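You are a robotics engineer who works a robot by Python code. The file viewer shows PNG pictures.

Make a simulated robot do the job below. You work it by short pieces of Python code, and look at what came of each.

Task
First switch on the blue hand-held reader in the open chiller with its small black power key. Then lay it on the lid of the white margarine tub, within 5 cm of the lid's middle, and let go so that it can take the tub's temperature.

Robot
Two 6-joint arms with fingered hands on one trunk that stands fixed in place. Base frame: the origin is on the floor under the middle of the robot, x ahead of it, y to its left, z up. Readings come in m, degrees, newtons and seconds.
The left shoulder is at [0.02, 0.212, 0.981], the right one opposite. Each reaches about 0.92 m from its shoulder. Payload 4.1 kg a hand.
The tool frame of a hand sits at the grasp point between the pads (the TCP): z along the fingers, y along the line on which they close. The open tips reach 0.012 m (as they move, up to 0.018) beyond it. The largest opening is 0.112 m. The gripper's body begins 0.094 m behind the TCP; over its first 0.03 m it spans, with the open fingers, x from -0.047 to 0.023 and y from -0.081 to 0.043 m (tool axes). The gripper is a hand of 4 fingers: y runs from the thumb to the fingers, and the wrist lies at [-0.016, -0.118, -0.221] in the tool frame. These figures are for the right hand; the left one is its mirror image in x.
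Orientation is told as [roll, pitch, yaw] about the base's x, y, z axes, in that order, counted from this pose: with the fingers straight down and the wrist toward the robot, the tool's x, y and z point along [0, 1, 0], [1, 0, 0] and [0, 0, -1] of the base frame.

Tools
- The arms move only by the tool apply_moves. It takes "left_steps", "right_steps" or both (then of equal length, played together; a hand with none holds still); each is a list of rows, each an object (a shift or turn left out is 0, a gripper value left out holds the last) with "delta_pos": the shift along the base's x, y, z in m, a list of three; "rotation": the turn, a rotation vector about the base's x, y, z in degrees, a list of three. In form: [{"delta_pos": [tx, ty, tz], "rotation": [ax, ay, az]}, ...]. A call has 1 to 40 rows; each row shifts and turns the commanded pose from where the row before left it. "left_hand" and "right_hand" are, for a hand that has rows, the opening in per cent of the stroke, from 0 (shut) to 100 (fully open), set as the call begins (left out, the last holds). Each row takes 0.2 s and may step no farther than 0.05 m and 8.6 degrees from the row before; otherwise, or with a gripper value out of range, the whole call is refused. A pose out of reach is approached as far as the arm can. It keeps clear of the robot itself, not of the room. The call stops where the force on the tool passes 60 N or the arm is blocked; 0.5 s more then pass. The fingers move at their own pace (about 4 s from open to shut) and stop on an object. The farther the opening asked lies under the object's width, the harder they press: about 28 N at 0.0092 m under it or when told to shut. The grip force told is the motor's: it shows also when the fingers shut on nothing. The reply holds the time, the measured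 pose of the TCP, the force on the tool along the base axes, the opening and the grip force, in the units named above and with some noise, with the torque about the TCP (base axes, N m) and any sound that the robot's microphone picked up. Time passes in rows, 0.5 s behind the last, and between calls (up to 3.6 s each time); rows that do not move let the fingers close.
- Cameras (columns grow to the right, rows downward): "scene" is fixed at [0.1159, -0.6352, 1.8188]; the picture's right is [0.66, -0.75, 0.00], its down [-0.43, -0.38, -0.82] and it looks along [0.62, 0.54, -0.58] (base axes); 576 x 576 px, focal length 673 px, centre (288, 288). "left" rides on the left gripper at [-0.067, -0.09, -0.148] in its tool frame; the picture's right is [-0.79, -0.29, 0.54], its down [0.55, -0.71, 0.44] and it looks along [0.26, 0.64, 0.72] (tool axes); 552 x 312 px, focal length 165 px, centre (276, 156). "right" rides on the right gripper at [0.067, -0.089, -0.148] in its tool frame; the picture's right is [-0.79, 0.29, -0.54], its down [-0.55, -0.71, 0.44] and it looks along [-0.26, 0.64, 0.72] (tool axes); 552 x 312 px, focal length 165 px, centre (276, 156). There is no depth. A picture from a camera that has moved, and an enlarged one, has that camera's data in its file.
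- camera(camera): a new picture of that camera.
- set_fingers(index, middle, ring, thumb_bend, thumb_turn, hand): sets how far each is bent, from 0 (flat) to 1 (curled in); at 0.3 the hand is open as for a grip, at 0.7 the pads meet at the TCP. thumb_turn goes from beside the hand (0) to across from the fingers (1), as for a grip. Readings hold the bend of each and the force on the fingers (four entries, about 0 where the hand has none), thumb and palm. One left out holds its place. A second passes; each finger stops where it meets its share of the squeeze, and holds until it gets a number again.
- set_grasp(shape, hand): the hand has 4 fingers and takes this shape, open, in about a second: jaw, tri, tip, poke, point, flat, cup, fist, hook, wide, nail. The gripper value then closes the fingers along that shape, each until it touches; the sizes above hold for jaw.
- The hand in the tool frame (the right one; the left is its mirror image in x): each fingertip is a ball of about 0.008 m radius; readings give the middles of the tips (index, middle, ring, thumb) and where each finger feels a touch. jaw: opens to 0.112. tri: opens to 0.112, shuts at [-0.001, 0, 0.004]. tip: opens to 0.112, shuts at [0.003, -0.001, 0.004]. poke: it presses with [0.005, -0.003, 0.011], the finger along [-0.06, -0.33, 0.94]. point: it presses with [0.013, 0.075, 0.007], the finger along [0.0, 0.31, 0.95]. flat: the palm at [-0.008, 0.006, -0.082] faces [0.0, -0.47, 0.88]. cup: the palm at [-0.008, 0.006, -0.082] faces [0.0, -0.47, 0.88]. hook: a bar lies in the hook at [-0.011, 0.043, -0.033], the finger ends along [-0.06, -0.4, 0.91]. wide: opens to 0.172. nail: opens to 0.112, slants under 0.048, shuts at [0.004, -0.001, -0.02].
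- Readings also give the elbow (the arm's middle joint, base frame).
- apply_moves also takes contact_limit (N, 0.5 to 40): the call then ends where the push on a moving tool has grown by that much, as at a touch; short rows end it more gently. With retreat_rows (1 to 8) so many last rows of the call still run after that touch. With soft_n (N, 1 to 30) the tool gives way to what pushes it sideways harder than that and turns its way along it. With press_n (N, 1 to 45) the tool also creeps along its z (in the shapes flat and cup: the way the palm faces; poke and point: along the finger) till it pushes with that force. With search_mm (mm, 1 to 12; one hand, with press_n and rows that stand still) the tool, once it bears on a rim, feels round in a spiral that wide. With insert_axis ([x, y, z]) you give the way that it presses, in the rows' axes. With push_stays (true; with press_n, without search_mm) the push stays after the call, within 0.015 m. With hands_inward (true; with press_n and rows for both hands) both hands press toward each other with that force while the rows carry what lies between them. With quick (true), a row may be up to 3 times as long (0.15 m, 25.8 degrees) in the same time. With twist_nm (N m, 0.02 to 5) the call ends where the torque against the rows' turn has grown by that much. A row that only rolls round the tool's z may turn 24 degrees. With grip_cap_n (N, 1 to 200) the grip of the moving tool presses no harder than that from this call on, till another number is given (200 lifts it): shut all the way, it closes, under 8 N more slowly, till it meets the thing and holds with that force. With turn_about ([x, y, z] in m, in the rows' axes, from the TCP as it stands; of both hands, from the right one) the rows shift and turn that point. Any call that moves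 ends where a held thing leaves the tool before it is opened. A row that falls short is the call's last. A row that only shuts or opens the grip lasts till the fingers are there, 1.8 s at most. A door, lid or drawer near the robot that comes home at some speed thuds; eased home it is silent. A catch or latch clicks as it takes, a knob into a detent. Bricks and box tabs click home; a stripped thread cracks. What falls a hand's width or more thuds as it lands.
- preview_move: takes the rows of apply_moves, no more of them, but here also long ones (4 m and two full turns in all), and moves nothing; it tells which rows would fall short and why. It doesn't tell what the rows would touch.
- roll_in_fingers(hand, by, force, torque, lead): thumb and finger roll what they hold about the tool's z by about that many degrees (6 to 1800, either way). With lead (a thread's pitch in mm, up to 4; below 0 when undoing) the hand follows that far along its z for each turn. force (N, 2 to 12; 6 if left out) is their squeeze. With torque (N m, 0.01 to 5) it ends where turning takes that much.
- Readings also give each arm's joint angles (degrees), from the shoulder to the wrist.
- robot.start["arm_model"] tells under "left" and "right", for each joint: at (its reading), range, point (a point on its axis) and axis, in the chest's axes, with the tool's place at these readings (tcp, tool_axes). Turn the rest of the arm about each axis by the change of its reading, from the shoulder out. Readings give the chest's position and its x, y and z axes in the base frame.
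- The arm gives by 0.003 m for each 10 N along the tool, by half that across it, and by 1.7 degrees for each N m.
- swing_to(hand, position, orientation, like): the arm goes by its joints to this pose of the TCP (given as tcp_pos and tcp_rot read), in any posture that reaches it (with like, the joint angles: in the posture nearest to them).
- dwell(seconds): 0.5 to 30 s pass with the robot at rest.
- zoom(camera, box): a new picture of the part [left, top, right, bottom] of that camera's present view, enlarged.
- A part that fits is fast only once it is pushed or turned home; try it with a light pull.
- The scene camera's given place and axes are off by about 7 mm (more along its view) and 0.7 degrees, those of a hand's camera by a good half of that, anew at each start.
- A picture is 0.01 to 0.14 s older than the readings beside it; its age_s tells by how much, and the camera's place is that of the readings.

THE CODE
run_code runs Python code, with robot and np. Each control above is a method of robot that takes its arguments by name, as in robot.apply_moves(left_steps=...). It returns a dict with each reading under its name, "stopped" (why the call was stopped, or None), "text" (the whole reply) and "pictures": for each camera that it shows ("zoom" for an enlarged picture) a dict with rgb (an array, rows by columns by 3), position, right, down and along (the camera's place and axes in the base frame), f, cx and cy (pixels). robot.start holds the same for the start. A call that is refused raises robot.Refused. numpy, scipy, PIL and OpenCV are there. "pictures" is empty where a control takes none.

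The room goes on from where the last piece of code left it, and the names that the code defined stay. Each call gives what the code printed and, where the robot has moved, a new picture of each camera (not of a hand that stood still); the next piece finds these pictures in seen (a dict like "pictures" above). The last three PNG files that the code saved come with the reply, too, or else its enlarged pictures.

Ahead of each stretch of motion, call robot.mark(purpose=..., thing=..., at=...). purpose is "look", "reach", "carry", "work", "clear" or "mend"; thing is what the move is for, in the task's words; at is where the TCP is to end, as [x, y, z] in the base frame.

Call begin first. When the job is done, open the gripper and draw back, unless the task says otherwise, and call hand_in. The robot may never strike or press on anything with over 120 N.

Request:
begin()

```text
The code runs in /workdir/runs/start0.
t: 0.0
left_tcp_pos: [0.3027, 0.1053, 1.3487]
left_tcp_rot: [0.0, 0.0, -4.5]
left_wrist_force: [-0.1, 0.0, 0.5]
left_ft_torque: [0.01, 0.01, 0.03]
left_width: 0.1115
left_finger_force: 0.0
left_shape: jaw
left_bend: [0.3, 0.3, 0.3, 0.3, 0.97]
left_finger forces: [0.0, 0.0, 0.0, 0.0, 0.0, 0.0]
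left_fingertips: [[-0.0113, 0.0621, 0.0037], [0.0108, 0.064, 0.0042], [0.0338, 0.064, 0.0004], [0.0006, -0.0633, 0.0019]]
left_joint angles: [-67.4, 6.1, 0.0, 66.2, -41.1, 102.4, 45.0]
left_elbow: [0.0496, 0.2723, 1.349]
right_tcp_pos: [0.3343, -0.2057, 1.3474]
right_tcp_rot: [0.0, 0.1, -4.5]
right_wrist_force: [0.1, 0.5, -1.6]
right_ft_torque: [-0.03, 0.06, -0.03]
right_width: 0.1115
right_finger_force: 0.1
right_shape: jaw
right_bend: [0.3, 0.3, 0.3, 0.3, 0.97]
right_finger forces: [0.1, 0.0, 0.0, 0.0, 0.0, 0.0]
right_fingertips: [[0.0121, 0.0629, 0.0044], [-0.011, 0.0637, 0.0037], [-0.0346, 0.0646, -0.0002], [-0.0005, -0.0641, 0.0025]]
right_joint angles: [-55.2, 1.9, 0.0, 65.3, -43.6, 102.1, 39.2]
right_elbow: [0.0482, -0.3012, 1.3428]
chest position: [0.0001, 0.0003, 0.9808]
chest axes: [[1.0, 0.0, 0.0], [0.0, 1.0, 0.0], [0.0, 0.0, 1.0]]
at 0 s; pictures: scene, right, left
```

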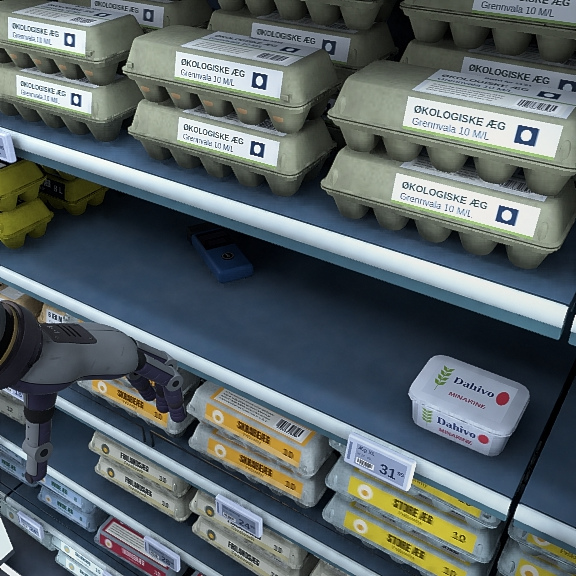

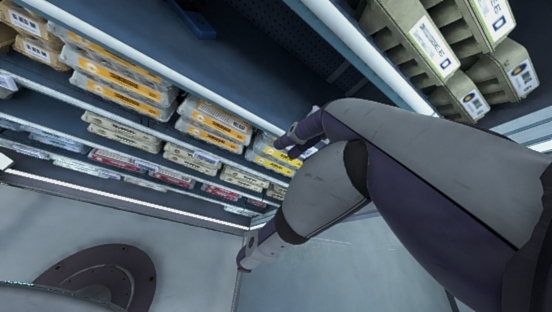

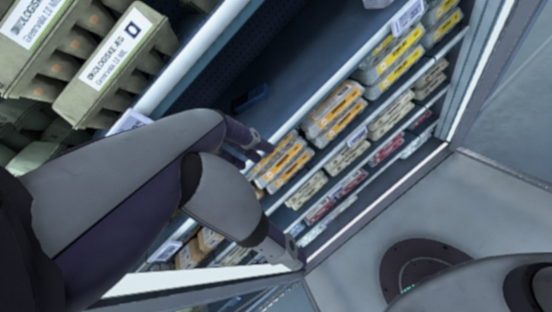

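```python
import json
from PIL import Image
print(robot.start.keys())
for k,v in robot.start['pictures'].items():
    print(k,{a:b for a,b in v.items() if a!='rgb'})
print(json.dumps(robot.start['arm_model'],default=lambda x: np.array(x).tolist()))
def save(p,name,gamma=1.0,scale=1):
    a=np.asarray(p['rgb']).astype(float)/255
    a=(a**gamma*255).astype(np.uint8)
    im=Image.fromarray(a)
    if scale!=1: im=im.resize((int(im.width*scale),int(im.height*scale)),Image.LANCZOS)
    im.save(name)
z1=robot.zoom(camera='scene',box=[170,200,270,300])['pictures']['zoom']
print({a:b for a,b in z1.items() if a!='rgb'},z1['rgb'].shape)
save(z1,'z1.png',0.5)
z2=robot.zoom(camera='left',box=[210,65,290,135])['pictures']['zoom']
save(z2,'z2.png',0.5)
z3=robot.zoom(camera='right',box=[150,0,250,70])['pictures']['zoom']
save(z3,'z3.png',0.5)
```

```text
dict_keys(['stopped', 'text', 't', 'left_tcp_pos', 'left_tcp_rot', 'left_wrist_force', 'left_ft_torque', 'left_width', 'left_finger_force', 'left_shape', 'left_bend', 'left_finger forces', 'left_fingertips', 'left_joint angles', 'left_elbow', 'right_tcp_pos', 'right_tcp_rot', 'right_wrist_force', 'right_ft_torque', 'right_width', 'right_finger_force', 'right_shape', 'right_bend', 'right_finger forces', 'right_fingertips', 'right_joint angles', 'right_elbow', 'chest position', 'chest axes', 'pictures', 'arm_model'])
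scene {'position': array([ 0.1159, -0.6352,  1.8188]), 'right': array([ 0.658, -0.753,  0.   ]), 'down': array([-0.4335, -0.3787, -0.8177]), 'along': array([ 0.6158,  0.538 , -0.5756]), 'f': 673.3, 'cx': 288.0, 'cy': 288.0, 'age_s': 0.064}
right {'position': array([ 0.2495, -0.1319,  1.4967]), 'right': array([ 0.2239, -0.8131,  0.5374]), 'down': array([-0.7517, -0.495 , -0.4358]), 'along': array([ 0.6203, -0.3064, -0.722 ]), 'f': 164.8, 'cx': 276.0, 'cy': 156.0, 'age_s': 0.042}
left {'position': array([0.2082, 0.0478, 1.4959]), 'right': array([-0.3486, -0.7676, -0.5379]), 'down': array([-0.6641,  0.6073, -0.4361]), 'along': array([ 0.6613,  0.2052, -0.7214]), 'f': 164.8, 'cx': 276.0, 'cy': 156.0, 'age_s': 0.044}
{"left": {"at": [-67.36, 6.08, 0.0, 66.25, -41.09, 102.37, 44.99], "range": [[-129.0, 129.0], [-84.0, 118.0], [0.0, 0.0], [2.0, 147.0], [-164.0, 164.0], [-115.0, 115.0], [-172.0, 172.0]], "point": [[0.02, 0.1566, -0.1514], [0.02, 0.2119, 0.0], [0.0246, 0.2397, 0.1081], [0.0491, 0.272, 0.368], [0.0778, 0.2286, 0.4497], [0.1865, 0.132, 0.5884], [0.2285, 0.1287, 0.5325]], "axis": [[0.0, 0.3429, 0.9394], [0.923, 0.3615, -0.132], [0.0, 0.0, 0.0], [0.923, 0.3615, -0.132], [-0.3667, 0.722, -0.5867], [0.6188, 0.6602, 0.4257], [-0.6001, 0.0475, 0.7986]], "slides": [false, false, false, false, false, false, false], "tcp": [0.3031, 0.1062, 0.367], "tool_axes": [[0.0791, 0.9969, 0.0002], [0.9969, -0.0791, 0.0001], [0.0002, 0.0001, -1.0]]}, "right": {"at": [-55.19, 1.9, 0.0, 65.34, -43.59, 102.08, 39.22], "range": [[-129.0, 129.0], [-84.0, 118.0], [0.0, 0.0], [2.0, 147.0], [-164.0, 164.0], [-115.0, 115.0], [-172.0, 172.0]], "point": [[0.02, -0.1566, -0.1514], [0.02, -0.2119, 0.0], [0.0221, -0.2473, 0.1059], [0.0478, -0.3015, 0.362], [0.0871, -0.2719, 0.4455], [0.2152, -0.2122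, 0.5883], [0.2572, -0.2155, 0.5324]], "axis": [[0.0, 0.3429, -0.9394], [-0.8211, 0.5362, 0.1957], [0.0, 0.0, 0.0], [-0.8211, 0.5362, 0.1957], [0.5264, 0.5786, 0.623], [-0.4425, 0.8121, -0.3803], [0.5998, -0.0472, -0.7987]], "slides": [false, false, false, false, false, false, false], "tcp": [0.3343, -0.205, 0.3669], "tool_axes": [[0.0787, 0.9969, 0.0002], [0.9969, -0.0787, -0.0001], [-0.0001, 0.0002, -1.0]]}}
{'position': array([ 0.1159, -0.6352,  1.8188]), 'right': array([ 0.658, -0.753,  0.   ]), 'down': array([-0.4335, -0.3787, -0.8177]), 'along': array([ 0.6158,  0.538 , -0.5756]), 'f': 3878.3, 'cx': 679.7, 'cy': 506.9, 'age_s': 0.064} (576, 576, 3)
at 0 s; pictures: z1.png, z2.png, z3.png
```

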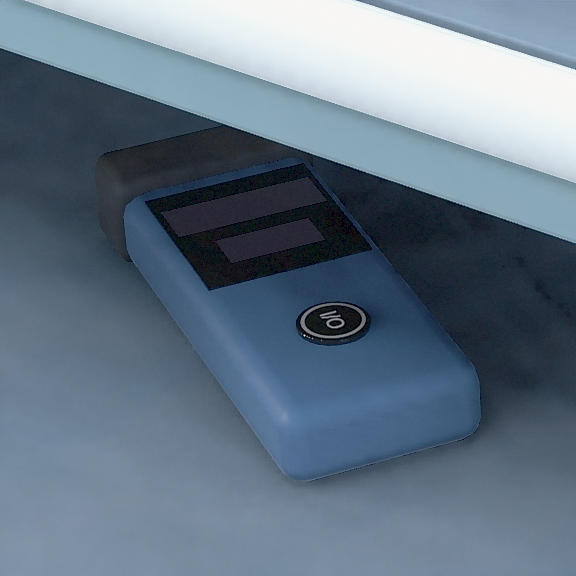

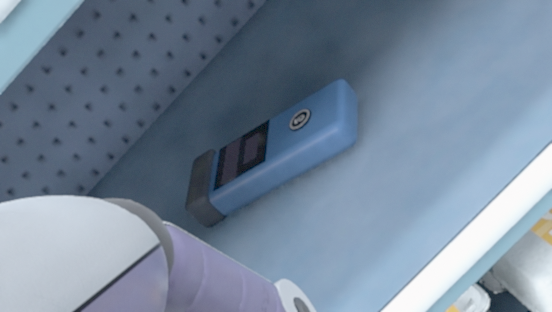

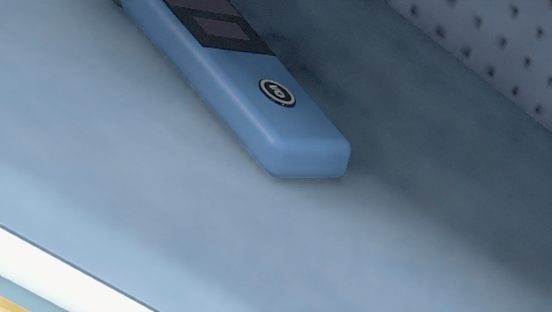

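```python
def ray(p,u,v):
    d=np.array(p['along'])+np.array(p['right'])*(u-p['cx'])/p['f']+np.array(p['down'])*(v-p['cy'])/p['f']
    return np.array(p['position']),d/np.linalg.norm(d)
def tri(obs):
    A=np.zeros((3,3));b=np.zeros(3)
    rs=[ray(*o) for o in obs]
    for o,d in rs:
        M=np.eye(3)-np.outer(d,d);A+=M;b+=M@o
    x=np.linalg.solve(A,b)
    return x,[np.round(np.linalg.norm(np.cross(x-o,d)),4) for o,d in rs]
def proj(p,x):
    d=np.array(x)-np.array(p['position'])
    z=d@np.array(p['along'])
    return np.array([p['cx']+p['f']*(d@np.array(p['right']))/z,p['cy']+p['f']*(d@np.array(p['down']))/z])
def onz(p,u,v,z):
    o,d=ray(p,u,v);return o+d*(z-o[2])/d[2]
np.set_printoptions(precision=4,suppress=True)
print('key',tri([(z1,333,320),(z2,300,120),(z3,277,92)]))
print(tri([(z1,333,320),(z2,300,120)]),tri([(z1,333,320),(z3,277,92)]),tri([(z2,300,120),(z3,277,92)]))
print('disp near left',tri([(z1,210,290),(z2,265,162),(z3,202,46)]))
print('disp near right',tri([(z1,373,250),(z2,269,120),(z3,277,55)]))
S0=robot.start['pictures']
z4=robot.zoom(camera='scene',box=[390,330,550,490])['pictures']['zoom'];save(z4,'z4.png',0.8)
z5=robot.zoom(camera='left',box=[330,0,450,68])['pictures']['zoom'];save(z5,'z5.png',0.7)
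save(S0['right'],'r.png',0.6,2)
```

```text
key (array([0.7835, 0.0874, 1.2051]), [np.float64(0.0059), np.float64(0.0014), np.float64(0.0055)])
(array([0.7842, 0.0857, 1.2027]), [np.float64(0.0033), np.float64(0.0033)]) (array([0.7873, 0.0906, 1.2017]), [np.float64(0.0056), np.float64(0.0056)]) (array([0.7706, 0.0859, 1.2145]), [np.float64(0.0014), np.float64(0.0014)])
disp near left (array([0.7732, 0.1301, 1.2038]), [np.float64(0.0067), np.float64(0.0016), np.float64(0.0057)])
disp near right (array([0.8221, 0.1089, 1.2043]), [np.float64(0.0068), np.float64(0.0015), np.float64(0.0055)])
at 0 s; pictures: z4.png, z5.png, r.png
```

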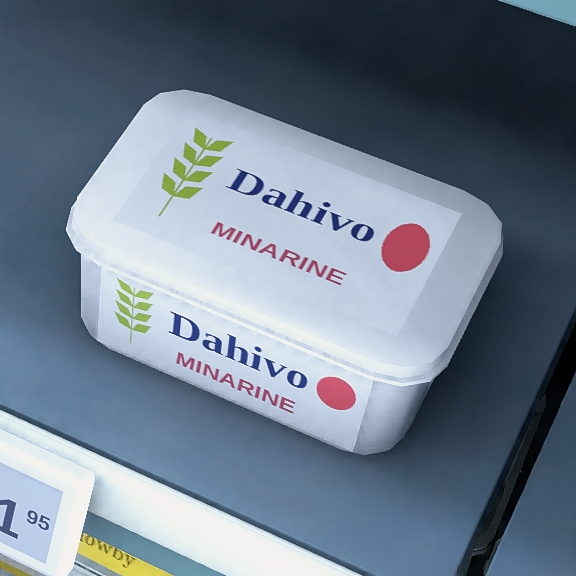

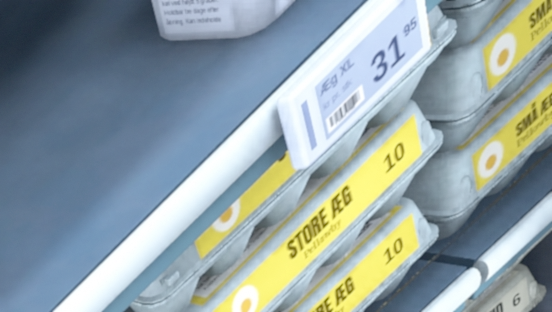

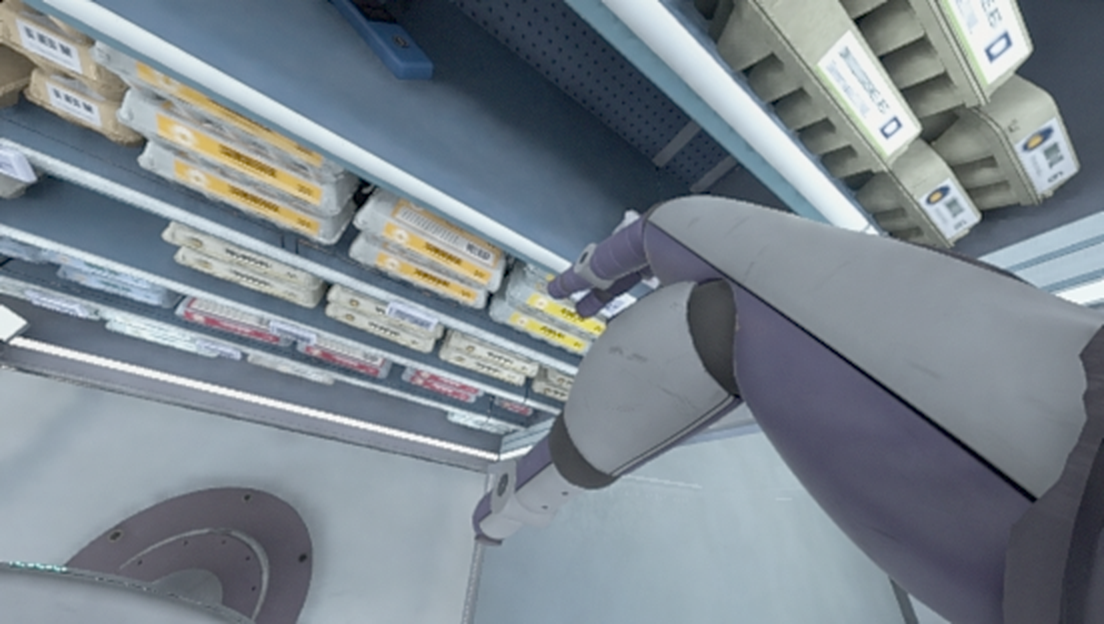

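```python
def mosaic(cam,n=4):
    p0=robot.camera(camera=cam)['pictures'][cam]
    H,W=p0['rgb'].shape[:2]
    out=np.zeros((H*n,W*n,3),np.uint8)
    for i in range(n):
        for j in range(n):
            z=robot.zoom(camera=cam,box=[W*j/n,H*i/n,W*(j+1)/n,H*(i+1)/n])['pictures']['zoom']
            if i==0 and j==0: z00=z
            out[H*i:H*(i+1),W*j:W*(j+1)]=z['rgb']
    p=dict(z00);p['rgb']=out
    return p
Ms=mosaic('scene');Ml=mosaic('left');Mr=mosaic('right')
for m in (Ms,Ml,Mr): print({a:b for a,b in m.items() if a!='rgb'})
save(Ms,'Ms.png',0.7,0.625);save(Ml,'Ml.png',0.7,0.75);save(Mr,'Mr.png',0.7,0.75)
```

```text
{'position': array([ 0.1159, -0.6352,  1.8188]), 'right': array([ 0.658, -0.753,  0.   ]), 'down': array([-0.4335, -0.3787, -0.8177]), 'along': array([ 0.6158,  0.538 , -0.5756]), 'f': 2693.2, 'cx': 1152.0, 'cy': 1152.0, 'age_s': 0.064}
{'position': array([0.2082, 0.0478, 1.4959]), 'right': array([-0.3486, -0.7676, -0.5379]), 'down': array([-0.6641,  0.6073, -0.4361]), 'along': array([ 0.6613,  0.2052, -0.7214]), 'f': 659.2, 'cx': 1104.0, 'cy': 624.0, 'age_s': 0.044}
{'position': array([ 0.2495, -0.1319,  1.4967]), 'right': array([ 0.2239, -0.8131,  0.5374]), 'down': array([-0.7517, -0.495 , -0.4358]), 'along': array([ 0.6203, -0.3064, -0.722 ]), 'f': 659.2, 'cx': 1104.0, 'cy': 624.0, 'age_s': 0.042}
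at 0 s; pictures: Ms.png, Ml.png, Mr.png
```

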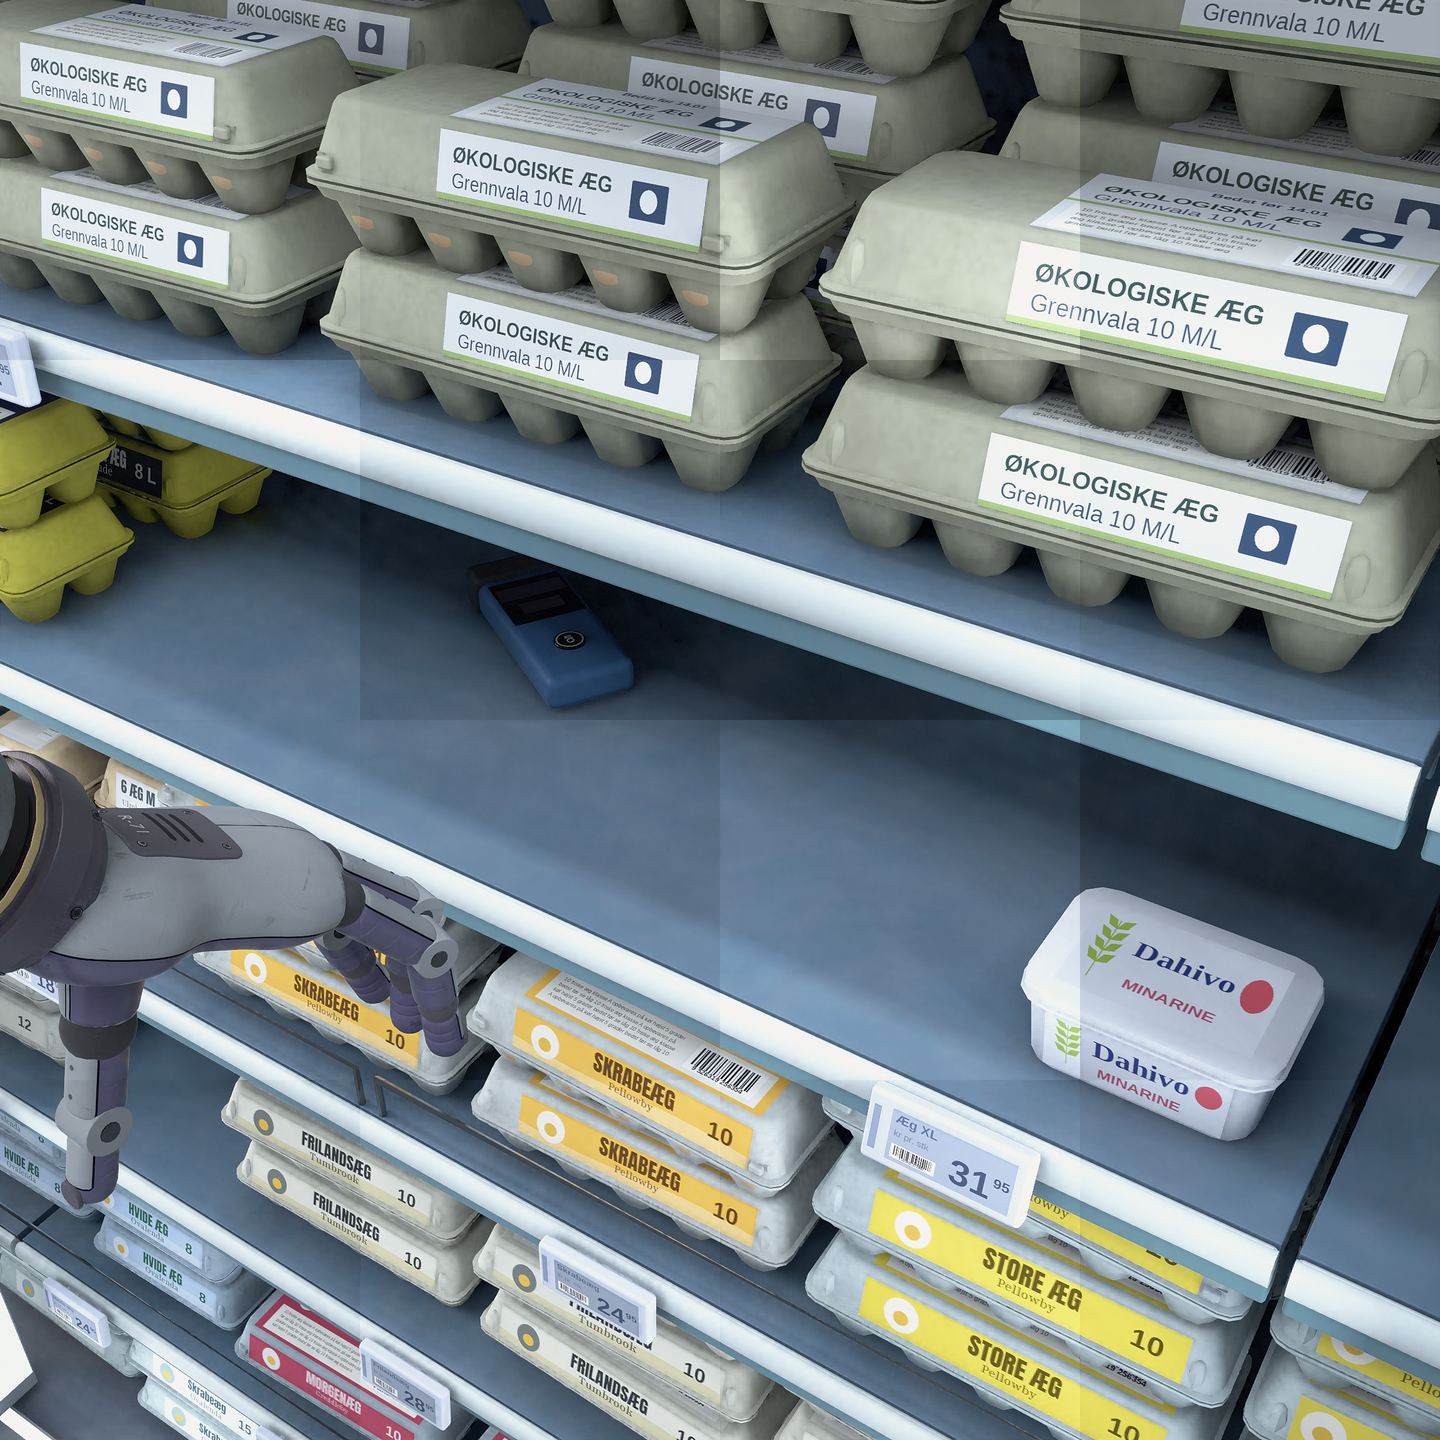

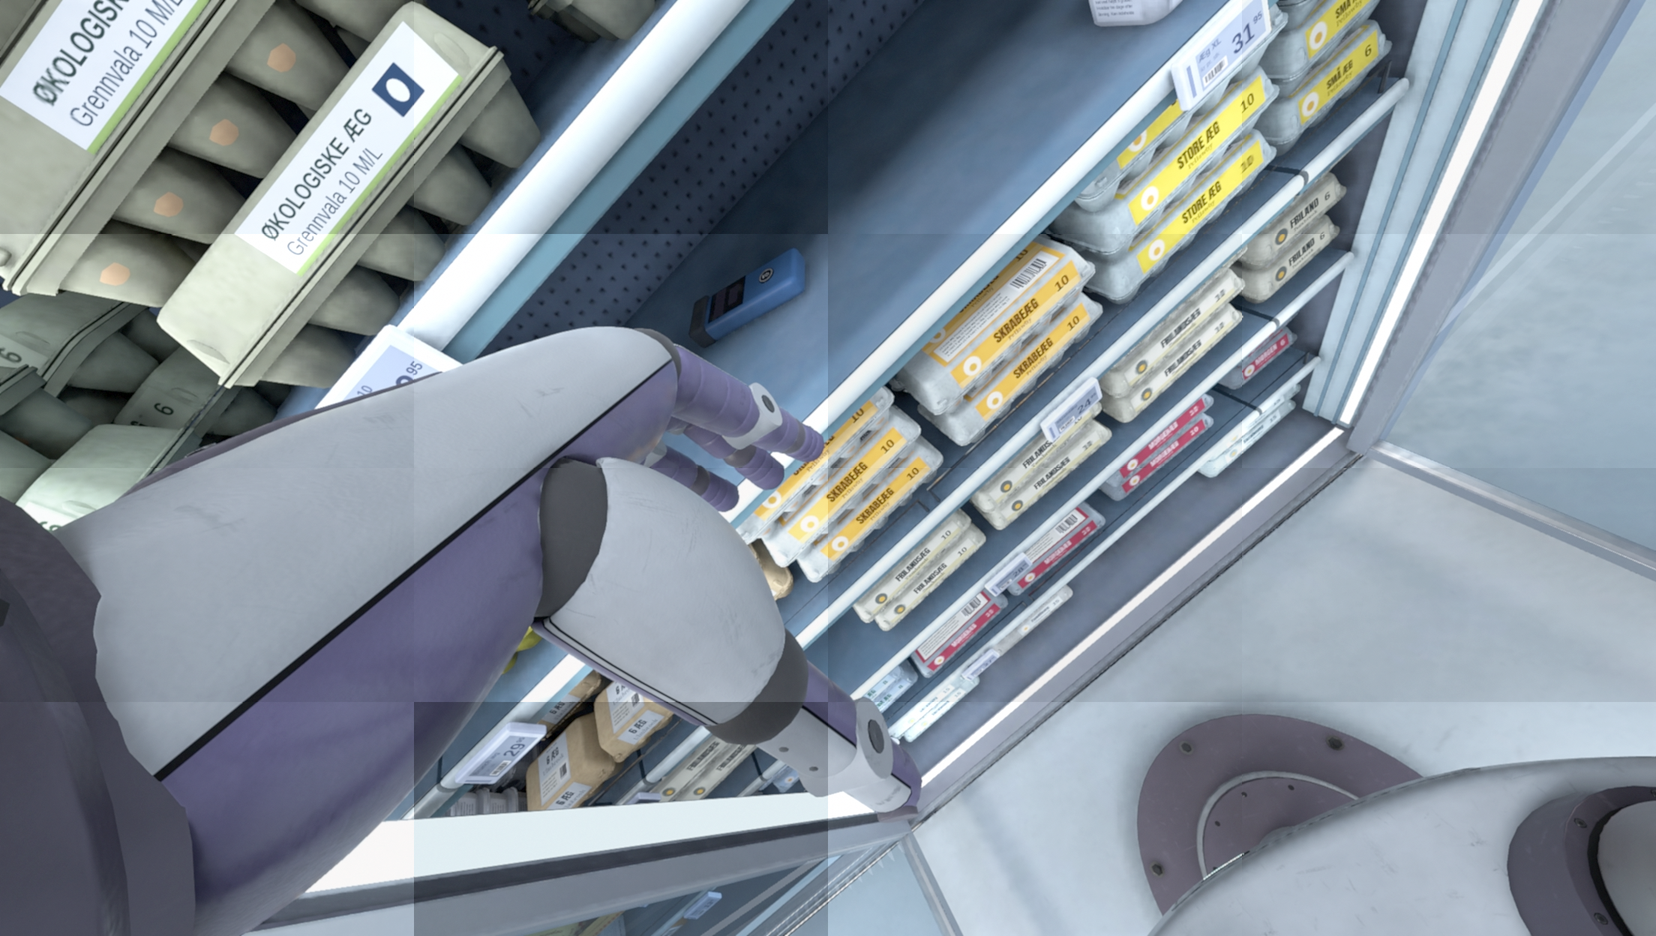

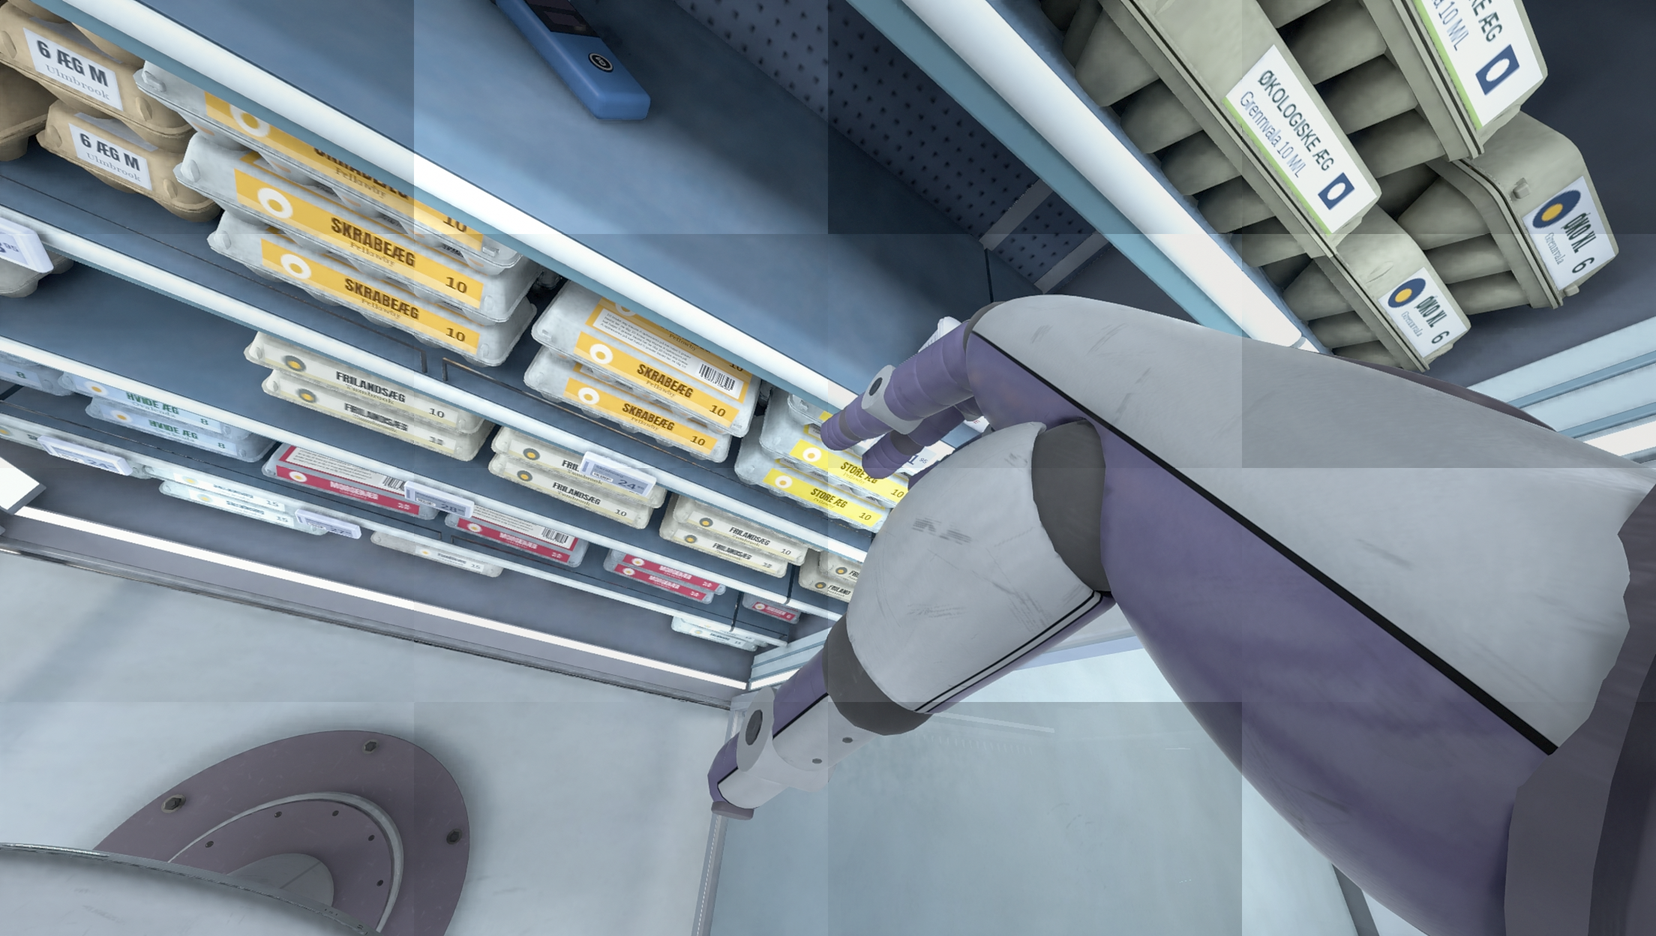

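```python
from scipy.optimize import least_squares
from scipy.spatial.transform import Rotation as Rot
def nrm(p,u,v): return np.array([(u-p['cx'])/p['f'],(v-p['cy'])/p['f']])
s=lambda u,v:('s',nrm(Ms,u/0.625,v/0.625)); l=lambda u,v:('l',nrm(Ml,u/0.75,v/0.75)); r=lambda u,v:('r',nrm(Mr,u/0.75,v/0.75))
pts=[[('s',nrm(z1,333,320)),('l',nrm(z2,300,120)),('r',nrm(z3,277,92))],
[('s',nrm(z1,210,290)),('l',nrm(z2,265,162)),('r',nrm(z3,202,46))],
[('s',nrm(z1,373,250)),('l',nrm(z2,269,120)),('r',nrm(z3,277,55))],
[s(642,373),l(398,89)],[s(1267,538),r(1336,191)],[s(1316,339),r(1497,69)],
[s(545,1042),l(971,368),r(601,355)],[s(549,1119),l(995,403),r(592,394)],
[s(912,1230),l(1150,198),r(811,454)],[s(906,1313),l(1158,251),r(783,483)],
[s(262,1122),l(878,596),r(294,364)],[s(277,1182),l(897,611),r(306,397)],[s(271,1356),l(931,660),r(300,477)],
[s(254,968),l(840,545),r(295,266)],
[s(992,432),r(1273,45)],[s(978,503),r(1225,97)],[s(1331,599),r(1331,233)],[s(1352,521),r(1370,192)],
[s(449,292),l(235,235)],[s(443,356),l(300,277)],[s(700,356),l(408,25)],[s(692,421),l(462,78)]]
def camR(p):
    R=np.array([p['right'],p['down'],p['along']]).T
    U,_,Vt=np.linalg.svd(R);return U@Vt
C0={'s':Ms,'l':Ml,'r':Mr}
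B=np.array([[0,1,0],[1,0,0],[0,0,-1.]]).T
def toolR(rpy): return Rot.from_euler('xyz',rpy,degrees=True).as_matrix()@B
def rpy_of(R): return Rot.from_matrix(R@B.T).as_euler('xyz',degrees=True)
st=robot.start
def tips(st,h): return np.array(st[h+'_tcp_pos'])+np.array(st[h+'_fingertips'])@toolR(st[h+'_tcp_rot']).T
for h,m,sc in (('right',Ms,.625),('right',Mr,.75),('left',Ml,.75)):
    print(h,[np.round(proj(m,t)*sc) for t in tips(st,h)])
tr=tips(st,'right')
known=[(tr[3],s(88,1186),0.004),(tr[2],s(446,1036),0.004)]
def cams(x):
    out={}
    for i,k in enumerate('slr'):
        out[k]=(np.array(C0[k]['position'])+x[6*i:6*i+3],Rot.from_rotvec(x[6*i+3:6*i+6]).as_matrix()@camR(C0[k]))
    return out
def pr(c,X):
    d=c[1].T@(X-c[0]);return d[:2]/d[2]
X0=[]
for o in pts:
    X0.append(tri([(dict(C0[k],f=1,cx=0,cy=0),n[0],n[1]) for k,n in o])[0])
# lines: (x at y=0, z), common slope dx/dy
lines={'low_top':[s(0,661),s(700,990),s(1280,1252),l(1232,0),l(829,391),r(104,0),r(826,400)],
       'up_top':[s(40,338),s(720,545),s(1420,766),l(667,0),l(398,326),r(951,0),r(1305,335)],
       'up_bot':[s(100,412),s(720,622),s(1395,848),l(790,0),l(480,352),r(846,0),r(1232,335)]}
def res(x,uselines=False):
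    c=cams(x);out=[]
    for i,k in enumerate('slr'):
        sp,sr=(0.007,0.7) if k=='s' else (0.004,0.4)
        out+=list(x[6*i:6*i+3]/sp*1.5)+list(x[6*i+3:6*i+6]/np.radians(sr)*1.5)
    for j,o in enumerate(pts):
        X=x[18+3*j:21+3*j]
        for k,n in o: out+=list((pr(c[k],X)-n)/(0.0008 if k=='s' else 0.002))
    for X,(k,n),sg in known: out+=list((pr(c[k],X)-n)/sg)
    return np.array(out)
sol=least_squares(res,np.r_[np.zeros(18),np.ravel(X0)],loss='soft_l1')
print(sol.x[:18].reshape(3,6),np.abs(sol.fun).max(),np.std(sol.fun[18:]))
print(sol.x[18:].reshape(-1,3))
CC=cams(sol.x)
def fix(p,k):
    q=dict(p);q['position']=CC[k][0];q['right'],q['down'],q['along']=CC[k][1].T;return q
for name,obs in lines.items():
    def rl(q):
        P=np.array([q[0],0,q[1]]);D=np.array([q[2],1,q[3]]);o=[]
        for k,n in obs:
            d=CC[k][1]@np.r_[n,1];nn=np.cross(D,d);o.append((P-CC[k][0])@nn/np.linalg.norm(nn))
        return o
    so=least_squares(rl,[0.55,1.3,0,0]);print(name,so.x,so.fun)
```

```text
right [array([367., 970.]), array([402., 997.]), array([ 438., 1020.]), array([  90., 1157.])]
right [array([839., 442.]), array([879., 469.]), array([923., 491.]), array([757., 760.])]
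left [array([817., 440.]), array([779., 465.]), array([736., 489.]), array([901., 756.])]
[[-0.0029 -0.0092 -0.0595  0.0496 -0.0918  0.0701]
 [ 0.1848 -0.0106  0.0214 -0.0515  0.2264 -0.0234]
 [ 0.0388  0.0022 -0.0013 -0.0045 -0.0012  0.0119]] 69.29263028303211 9.195782336409428
[[ 0.685   0.0405  1.2803]
 [ 0.6657  0.0662  1.2862]
 [ 0.7118  0.0555  1.281 ]
 [ 0.8461  0.1511  1.4324]
 [ 0.6693 -0.3828  1.5187]
 [ 0.6816 -0.3811  1.5882]
 [ 0.5922 -0.0474  1.1141]
 [ 0.5875 -0.0526  1.0612]
 [ 0.6527 -0.2722  1.0888]
 [ 0.6363 -0.2759  1.0295]
 [ 0.528   0.1772  0.9433]
 [ 0.522   0.1721  0.8939]
 [ 0.5078  0.2046  0.6998]
 [ 0.5409  0.159   1.0775]
 [ 0.6443 -0.2737  1.5292]
 [ 0.6374 -0.2749  1.506 ]
 [ 0.6708 -0.4106  1.5058]
 [ 0.6834 -0.4069  1.5302]
 [ 0.7682  0.2528  1.4556]
 [ 0.7629  0.2554  1.4272]
 [ 0.8698  0.1215  1.4427]
 [ 0.8631  0.1211  1.4113]]
low_top [ 0.7291  1.0659 -0.0454 -0.1148] [-0.006  -0.001   0.0059 -0.0015  0.004   0.0094 -0.0108]
up_top [ 0.5936  1.4516 -0.0995 -0.0372] [-0.0008  0.0008 -0.0008  0.0009  0.0006 -0.0011  0.0004]
up_bot [ 0.5605  1.437  -0.1375 -0.0132] [-0.0039 -0.0023 -0.0004  0.0048  0.0048 -0.0045  0.0015]
at 0 s; pictures: none, as the robot has not moved
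```

```python
pts[3]=[s(190,249),l(398,89)]
pts[18:22]=[[s(41,188),l(235,235)],[s(42,241),l(300,277)],[s(228,235),l(408,25)],[s(229,287),l(462,78)]]
known=[]
X0=[]
for o in pts:
    t=tri([(dict(C0[k],f=1,cx=0,cy=0),n[0],n[1]) for k,n in o]);X0.append(t[0]);print(t[0],np.array(t[1]))
sol=least_squares(res,np.r_[np.zeros(18),np.ravel(X0)],loss='soft_l1')
print(sol.x[:18].reshape(3,6),np.abs(sol.fun).max(),np.std(sol.fun[18:]))
print(np.round(sol.fun,1))
print(sol.x[18:].reshape(-1,3))
CC=cams(sol.x)
for name,obs in lines.items():
    def rl(q):
        P=np.array([q[0],0,q[1]]);D=np.array([q[2],1,q[3]]);o=[]
        for k,n in obs:
            d=CC[k][1]@np.r_[n,1];nn=np.cross(D,d);o.append((P-CC[k][0])@nn/np.linalg.norm(nn))
        return o
    so=least_squares(rl,[0.55,1.3,0,0]);print(name,so.x,so.fun)
for h,m,sc,k in (('right',Ms,.625,'s'),('right',Mr,.75,'r'),('left',Ml,.75,'l')):
    print(h,[np.round(proj(fix(m,k),t)*sc) for t in tips(st,h)])
```

```text
[0.7835 0.0874 1.2051] [0.0059 0.0014 0.0055]
[0.7732 0.1301 1.2038] [0.0067 0.0016 0.0057]
[0.8221 0.1089 1.2043] [0.0068 0.0015 0.0055]
[0.5869 0.1506 1.5134] [0.0037 0.0037]
[ 0.67   -0.4217  1.5165] [0.0058 0.0058]
[ 0.6801 -0.4194  1.5919] [0.0065 0.0065]
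[ 0.6285 -0.0356  1.0164] [0.0035 0.002  0.0033]
[ 0.623  -0.039   0.9452] [0.0005 0.0033 0.0038]
[ 0.6608 -0.3067  1.0215] [0.0028 0.0017 0.0031]
[ 0.6585 -0.3087  0.9416] [0.0014 0.0017 0.0016]
[0.593  0.294  0.7273] [0.0057 0.0072 0.0043]
[0.5975 0.3043 0.6332] [0.0025 0.0037 0.003 ]
[0.5866 0.3724 0.3217] [0.0029 0.0092 0.0075]
[0.5874 0.2444 0.9392] [0.0054 0.0025 0.0058]
[ 0.6561 -0.3061  1.5289] [0.0062 0.0062]
[ 0.648  -0.3078  1.5016] [0.007 0.007]
[ 0.6701 -0.4502  1.5023] [0.0068 0.0068]
[ 0.6823 -0.4467  1.5285] [0.0066 0.0066]
[0.569  0.2629 1.5262] [0.0038 0.0038]
[0.5622 0.2622 1.4985] [0.0039 0.0039]
[0.5947 0.1242 1.5245] [0.0032 0.0032]
[0.5899 0.124  1.4983] [0.0035 0.0035]
[[-0.0018  0.0055  0.0044  0.0051  0.0019 -0.0039]
 [ 0.0003  0.0009  0.0016 -0.0045  0.0016  0.0035]
 [ 0.0003 -0.003  -0.0057  0.0068 -0.0024 -0.0001]] 5.37145639202119 1.03309352868724
[-0.4  1.2  0.9  0.6  0.2 -0.5  0.1  0.3  0.6 -1.   0.3  0.8  0.1 -1.1
 -2.1  1.5 -0.5 -0.  -0.   0.1 -0.1  0.   0.1 -0.  -0.1 -0.5 -0.  -0.1
 -0.1  0.4  0.2 -0.8  0.5 -0.4 -0.9  0.4 -0.1 -0.1  0.1  0.   0.1  0.8
  0.1 -0.9  0.1  0.3  0.  -0.3 -0.   0.1  0.4  0.4  0.2 -0.8 -0.1  1.1
 -0.7 -5.4 -0.5 -0.1  0.  -0.6  0.4  2.5  1.9  0.2 -0.7  2.2 -0.9 -0.2
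  2.8 -1.6  0.3 -0.7  1.3  2.9  0.1 -0.2 -0.2  0.3  0.1 -0.1  0.1 -0.4
  0.5  0.2  5.4 -0.2 -1.2 -1.  -0.2 -0.4 -1.2 -0.4  0.   1.6  0.2  1.
  0.  -0.7 -0.2 -1.  -0.1  0.8 -0.1 -1.  -0.1  1.5 -0.1 -0.7 -0.1  0.8
 -0.1 -0.1  0.1 -0.  -0.  -0.   0.  -0.   0.3  0.6 -0.3 -0.   0.1  0.2
 -0.1 -0. ]
[[ 0.7805  0.0883  1.2085]
 [ 0.7706  0.1308  1.2071]
 [ 0.8193  0.1097  1.2074]
 [ 0.5888  0.1553  1.5172]
 [ 0.6683 -0.4192  1.5148]
 [ 0.6787 -0.418   1.5903]
 [ 0.6208 -0.0352  1.0276]
 [ 0.6132 -0.0407  0.9639]
 [ 0.6542 -0.3019  1.0292]
 [ 0.652  -0.3041  0.9527]
 [ 0.5819  0.2859  0.75  ]
 [ 0.5853  0.2927  0.6646]
 [ 0.5652  0.3442  0.3883]
 [ 0.5791  0.2384  0.9549]
 [ 0.6541 -0.3047  1.5281]
 [ 0.6457 -0.306   1.5012]
 [ 0.6678 -0.4476  1.5005]
 [ 0.6804 -0.4445  1.5267]
 [ 0.5735  0.2707  1.5299]
 [ 0.5663  0.2696  1.5019]
 [ 0.5964  0.1286  1.5282]
 [ 0.5912  0.1282  1.5021]]
low_top [ 0.5845  1.1754 -0.1255 -0.0058] [ 0.0024  0.0007  0.0041  0.0058  0.0076 -0.0049 -0.0155]
up_top [ 0.5791  1.4569 -0.1578  0.008 ] [-0.0003  0.0013 -0.0005  0.0051  0.0003 -0.0084  0.0026]
up_bot [ 0.578   1.4204 -0.1255 -0.0102] [ 0.0001 -0.0003  0.0002  0.0005  0.0012 -0.003   0.0012]
right [array([381., 988.]), array([ 417., 1014.]), array([ 454., 1037.]), array([ 107., 1177.])]
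right [array([842., 435.]), array([883., 462.]), array([928., 485.]), array([760., 760.])]
left [array([820., 440.]), array([781., 465.]), array([739., 488.]), array([903., 755.])]
at 0 s; pictures: none, as the robot has not moved
```

```python
from PIL import ImageDraw
Z1,Z2,Z3,Z4,Z5=fix(z1,'s'),fix(z2,'l'),fix(z3,'r'),fix(z4,'s'),fix(z5,'l')
zt=1.207
for n,uv in dict(dnl=(210,290),dnr=(373,250),dfl=(145,202),dfr=(303,163),key=(333,320)).items(): print(n,onz(Z1,*uv,zt))
# silhouettes of a rounded box: signed distance of rays = 0
def sd_ray(o,d,c,yaw,half,rad):
    R=Rot.from_euler('z',yaw).as_matrix()
    t0=(c-o)@d;ts=t0+np.linspace(-0.12,0.12,961)
    P=(o+ts[:,None]*d-c)@R
    q=np.abs(P)-(half-rad)
    return (np.linalg.norm(np.maximum(q,0),axis=1)+np.minimum(q.max(1),0)-rad).min()
sil=[(Z1,u,v) for u,v in [(150,287),(200,357),(250,428),(283,471),(300,481),(350,469),(400,456),(450,443),(473,433),(480,415),(479,385),(470,362),(440,323),(400,273),(360,225)]]
sil+=[(Z2,u,v) for u,v in [(240,208),(290,180),(340,152),(356,140),(358,115),(355,93),(343,79),(320,90),(280,114),(240,136)]]
sil+=[(Z3,u,v) for u,v in [(150,42),(200,97),(250,153),(275,177),(310,178),(340,177),(349,160),(349,143),(320,107),(290,72)]]
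def rr(q):
    yaw,w,h,rad=q[2:6];L=0.15
    c=np.array([q[0]+np.cos(yaw)*L/2,q[1]+np.sin(yaw)*L/2,zt-h/2])
    return [sd_ray(*ray(*o),c,yaw,np.array([L/2,w/2,h/2]),rad) for o in sil]
so=least_squares(rr,[0.76,0.045,1.15,0.06,0.028,0.006],x_scale=[.01,.01,.1,.01,.01,.01],diff_step=1e-4);print(so.x,np.degrees(so.x[2]),np.round(so.fun*1000,1))
print('head corners',onz(Z1,103,157,zt),onz(Z2,196,160,zt),onz(Z2,187,203,zt),onz(Z1,130,200,zt),onz(Z2,211,194,zt))
# tub
for z in (1.235,1.245,1.255):
    c=[onz(Z4,*uv,z) for uv in [(191,118),(463,213),(399,334),(113,221)]]
    print(z,np.mean(c,0),c)
print('tub bottom',[onz(Z4,*uv,1.178) for uv in [(102,346),(356,453)]],[onz(Z5,*uv,1.178) for uv in [(166,40),(240,38),(272,27)]])
```

```text
dnl [0.7702 0.1303 1.207 ]
dnr [0.8186 0.1093 1.207 ]
dfl [0.7929 0.1838 1.207 ]
dfr [0.842  0.1635 1.207 ]
key [0.7823 0.0901 1.207 ]
[0.7642 0.0509 1.1632 0.0626 0.0255 0.0057] 66.64860729830522 [ 0.5  0.3  0.3 -0.3  0.1  0.4  0.5  0.6 -0.  -0.   0.  -0.3  0.1  0.2
 -0.1 -0.3 -0.8 -1.3 -0.9  0.3 -0.2 -0.2 -0.1 -0.1  1.4  1.   0.2 -0.2
 -0.3  0.4  0.   0.  -0.9  0.1  0.3]
head corners [0.8034 0.2148 1.207 ] [0.8601 0.1879 1.207 ] [0.8104 0.2107 1.207 ] [0.7907 0.1882 1.207 ] [0.7929 0.1862 1.207 ]
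1.235 [ 0.725 -0.397  1.235] [array([ 0.749 , -0.3445,  1.235 ]), array([ 0.7668, -0.4415,  1.235 ]), array([ 0.6998, -0.4508,  1.235 ]), array([ 0.6844, -0.3514,  1.235 ])]
1.245 [ 0.7146 -0.401   1.245 ] [array([ 0.7382, -0.3493,  1.245 ]), array([ 0.7557, -0.4447,  1.245 ]), array([ 0.6898, -0.4538,  1.245 ]), array([ 0.6747, -0.3562,  1.245 ])]
1.255 [ 0.7042 -0.4049  1.255 ] [array([ 0.7274, -0.3542,  1.255 ]), array([ 0.7446, -0.4479,  1.255 ]), array([ 0.6799, -0.4568,  1.255 ]), array([ 0.665 , -0.3609,  1.255 ])]
tub bottom [array([ 0.682 , -0.3555,  1.178 ]), array([ 0.6961, -0.4476,  1.178 ])] [array([ 0.7546, -0.3385,  1.178 ]), array([ 0.698 , -0.3457,  1.178 ]), array([ 0.6842, -0.3556,  1.178 ])]
at 0 s; pictures: none, as the robot has not moved
```

```python
AM=robot.start['arm_model'];CH=np.array([0,0,0.981])
def fk(h,q):
    m=AM[h];R=np.eye(3);t=np.zeros(3);P=[]
    for i in range(7):
        a=np.array(m['axis'][i],float);p=np.array(m['point'][i],float)
        P.append(R@p+t+CH)
        if np.linalg.norm(a)<.5: continue
        Ri=Rot.from_rotvec(a/np.linalg.norm(a)*np.radians(q[i]-m['at'][i])).as_matrix()
        t=R@(p-Ri@p)+t;R=R@Ri
    U,_,Vt=np.linalg.svd(np.array(m['tool_axes']).T)
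    return R@np.array(m['tcp'])+t+CH,R@(U@Vt),np.array(P)
idx=[0,1,3,4,5,6]
def ik(h,p,R,q0):
    rg=np.array(AM[h]['range'])[idx]
    def f(x):
        q=np.zeros(7);q[idx]=x;pp,RR,_=fk(h,q)
        return np.r_[pp-p,0.2*Rot.from_matrix(RR@R.T).as_rotvec()]
    so=least_squares(f,np.clip(np.array(q0,float)[idx],rg[:,0]+.01,rg[:,1]-.01),bounds=(rg[:,0],rg[:,1]),xtol=1e-9,ftol=1e-10,gtol=1e-12)
    q=np.zeros(7);q[idx]=so.x;return q,np.linalg.norm(so.fun)
for e in (2,10,20,30,40,50,65):
    q=np.array(AM['right']['at']);q[3]=e;P=fk('right',q)[2];print(e,np.linalg.norm(P[5]-P[1]))
p,R,P=fk('right',AM['right']['at']);print((P-p)@R)
print('lid outline',[onz(Z4,*uv,1.234) for uv in [(160,92),(187,90),(468,192),(498,218),(502,235),(447,362),(405,376),(380,371),(100,252),(72,225),(78,198)]])
# shelf edges with known heights
MS,ML,MR=fix(Ms,'s'),fix(Ml,'l'),fix(Mr,'r')
for uv in [(0,661),(700,990),(1280,1252)]: print(onz(MS,uv[0]/.625,uv[1]/.625,1.181))
for uv in [(100,412),(720,622),(1395,848)]: print(onz(MS,uv[0]/.625,uv[1]/.625,1.42))
print('yellow',[onz(MS,u/.625,v/.625,1.181) for u,v in [(35,622),(100,595),(205,538),(250,517)]])
print('back wall',[onz(MR,u/.75,v/.75,1.181) for u,v in [(680,5),(980,245)]],[onz(ML,u/.75,v/.75,1.181) for u,v in [(630,315),(700,240)]])
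a=robot.zoom(camera='scene',box=[476,270,576,370])['pictures']['zoom'];save(a,'a.png',0.7)
b=robot.zoom(camera='scene',box=[460,450,560,550])['pictures']['zoom'];save(b,'b.png',0.7)
c=robot.zoom(camera='scene',box=[0,290,200,490])['pictures']['zoom'];save(c,'c.png',0.6)
```

```text
2 0.6579729604089334
10 0.6640869384882965
20 0.667269319047395
30 0.6654739463919008
40 0.6587153046305352
50 0.6470480002002293
65 0.6205610868266674
[[ 0.0234 -0.3171  0.5183]
 [-0.0317 -0.3127  0.3669]
 [-0.0668 -0.3079  0.261 ]
 [-0.1187 -0.278   0.0049]
 [-0.0861 -0.2412 -0.0786]
 [-0.0165 -0.1182 -0.2214]
 [-0.0165 -0.0761 -0.1655]]
lid outline [array([ 0.7553, -0.3279,  1.234 ]), array([ 0.7628, -0.3349,  1.234 ]), array([ 0.779 , -0.4378,  1.234 ]), array([ 0.7735, -0.4514,  1.234 ]), array([ 0.7664, -0.4561,  1.234 ]), array([ 0.6995, -0.4679,  1.234 ]), array([ 0.6851, -0.4603,  1.234 ]), array([ 0.6818, -0.4532,  1.234 ]), array([ 0.6694, -0.3557,  1.234 ]), array([ 0.6744, -0.3413,  1.234 ]), array([ 0.6873, -0.3355,  1.234 ])]
[0.5301 0.4045 1.181 ]
[ 0.6048 -0.1857  1.181 ]
[ 0.6502 -0.4995  1.181 ]
[0.5488 0.2151 1.42  ]
[ 0.6059 -0.2006  1.42  ]
[ 0.6485 -0.4989  1.42  ]
yellow [array([0.5742, 0.433 , 1.181 ]), array([0.6263, 0.4308, 1.181 ]), array([0.7292, 0.445 , 1.181 ]), array([0.7734, 0.4468, 1.181 ])]
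back wall [array([1.0817, 0.1319, 1.181 ]), array([ 1.136 , -0.4198,  1.181 ])] [array([1.0585, 0.3249, 1.181 ]), array([1.0812, 0.1526, 1.181 ])]
at 0 s; pictures: a.png, b.png, c.png
```

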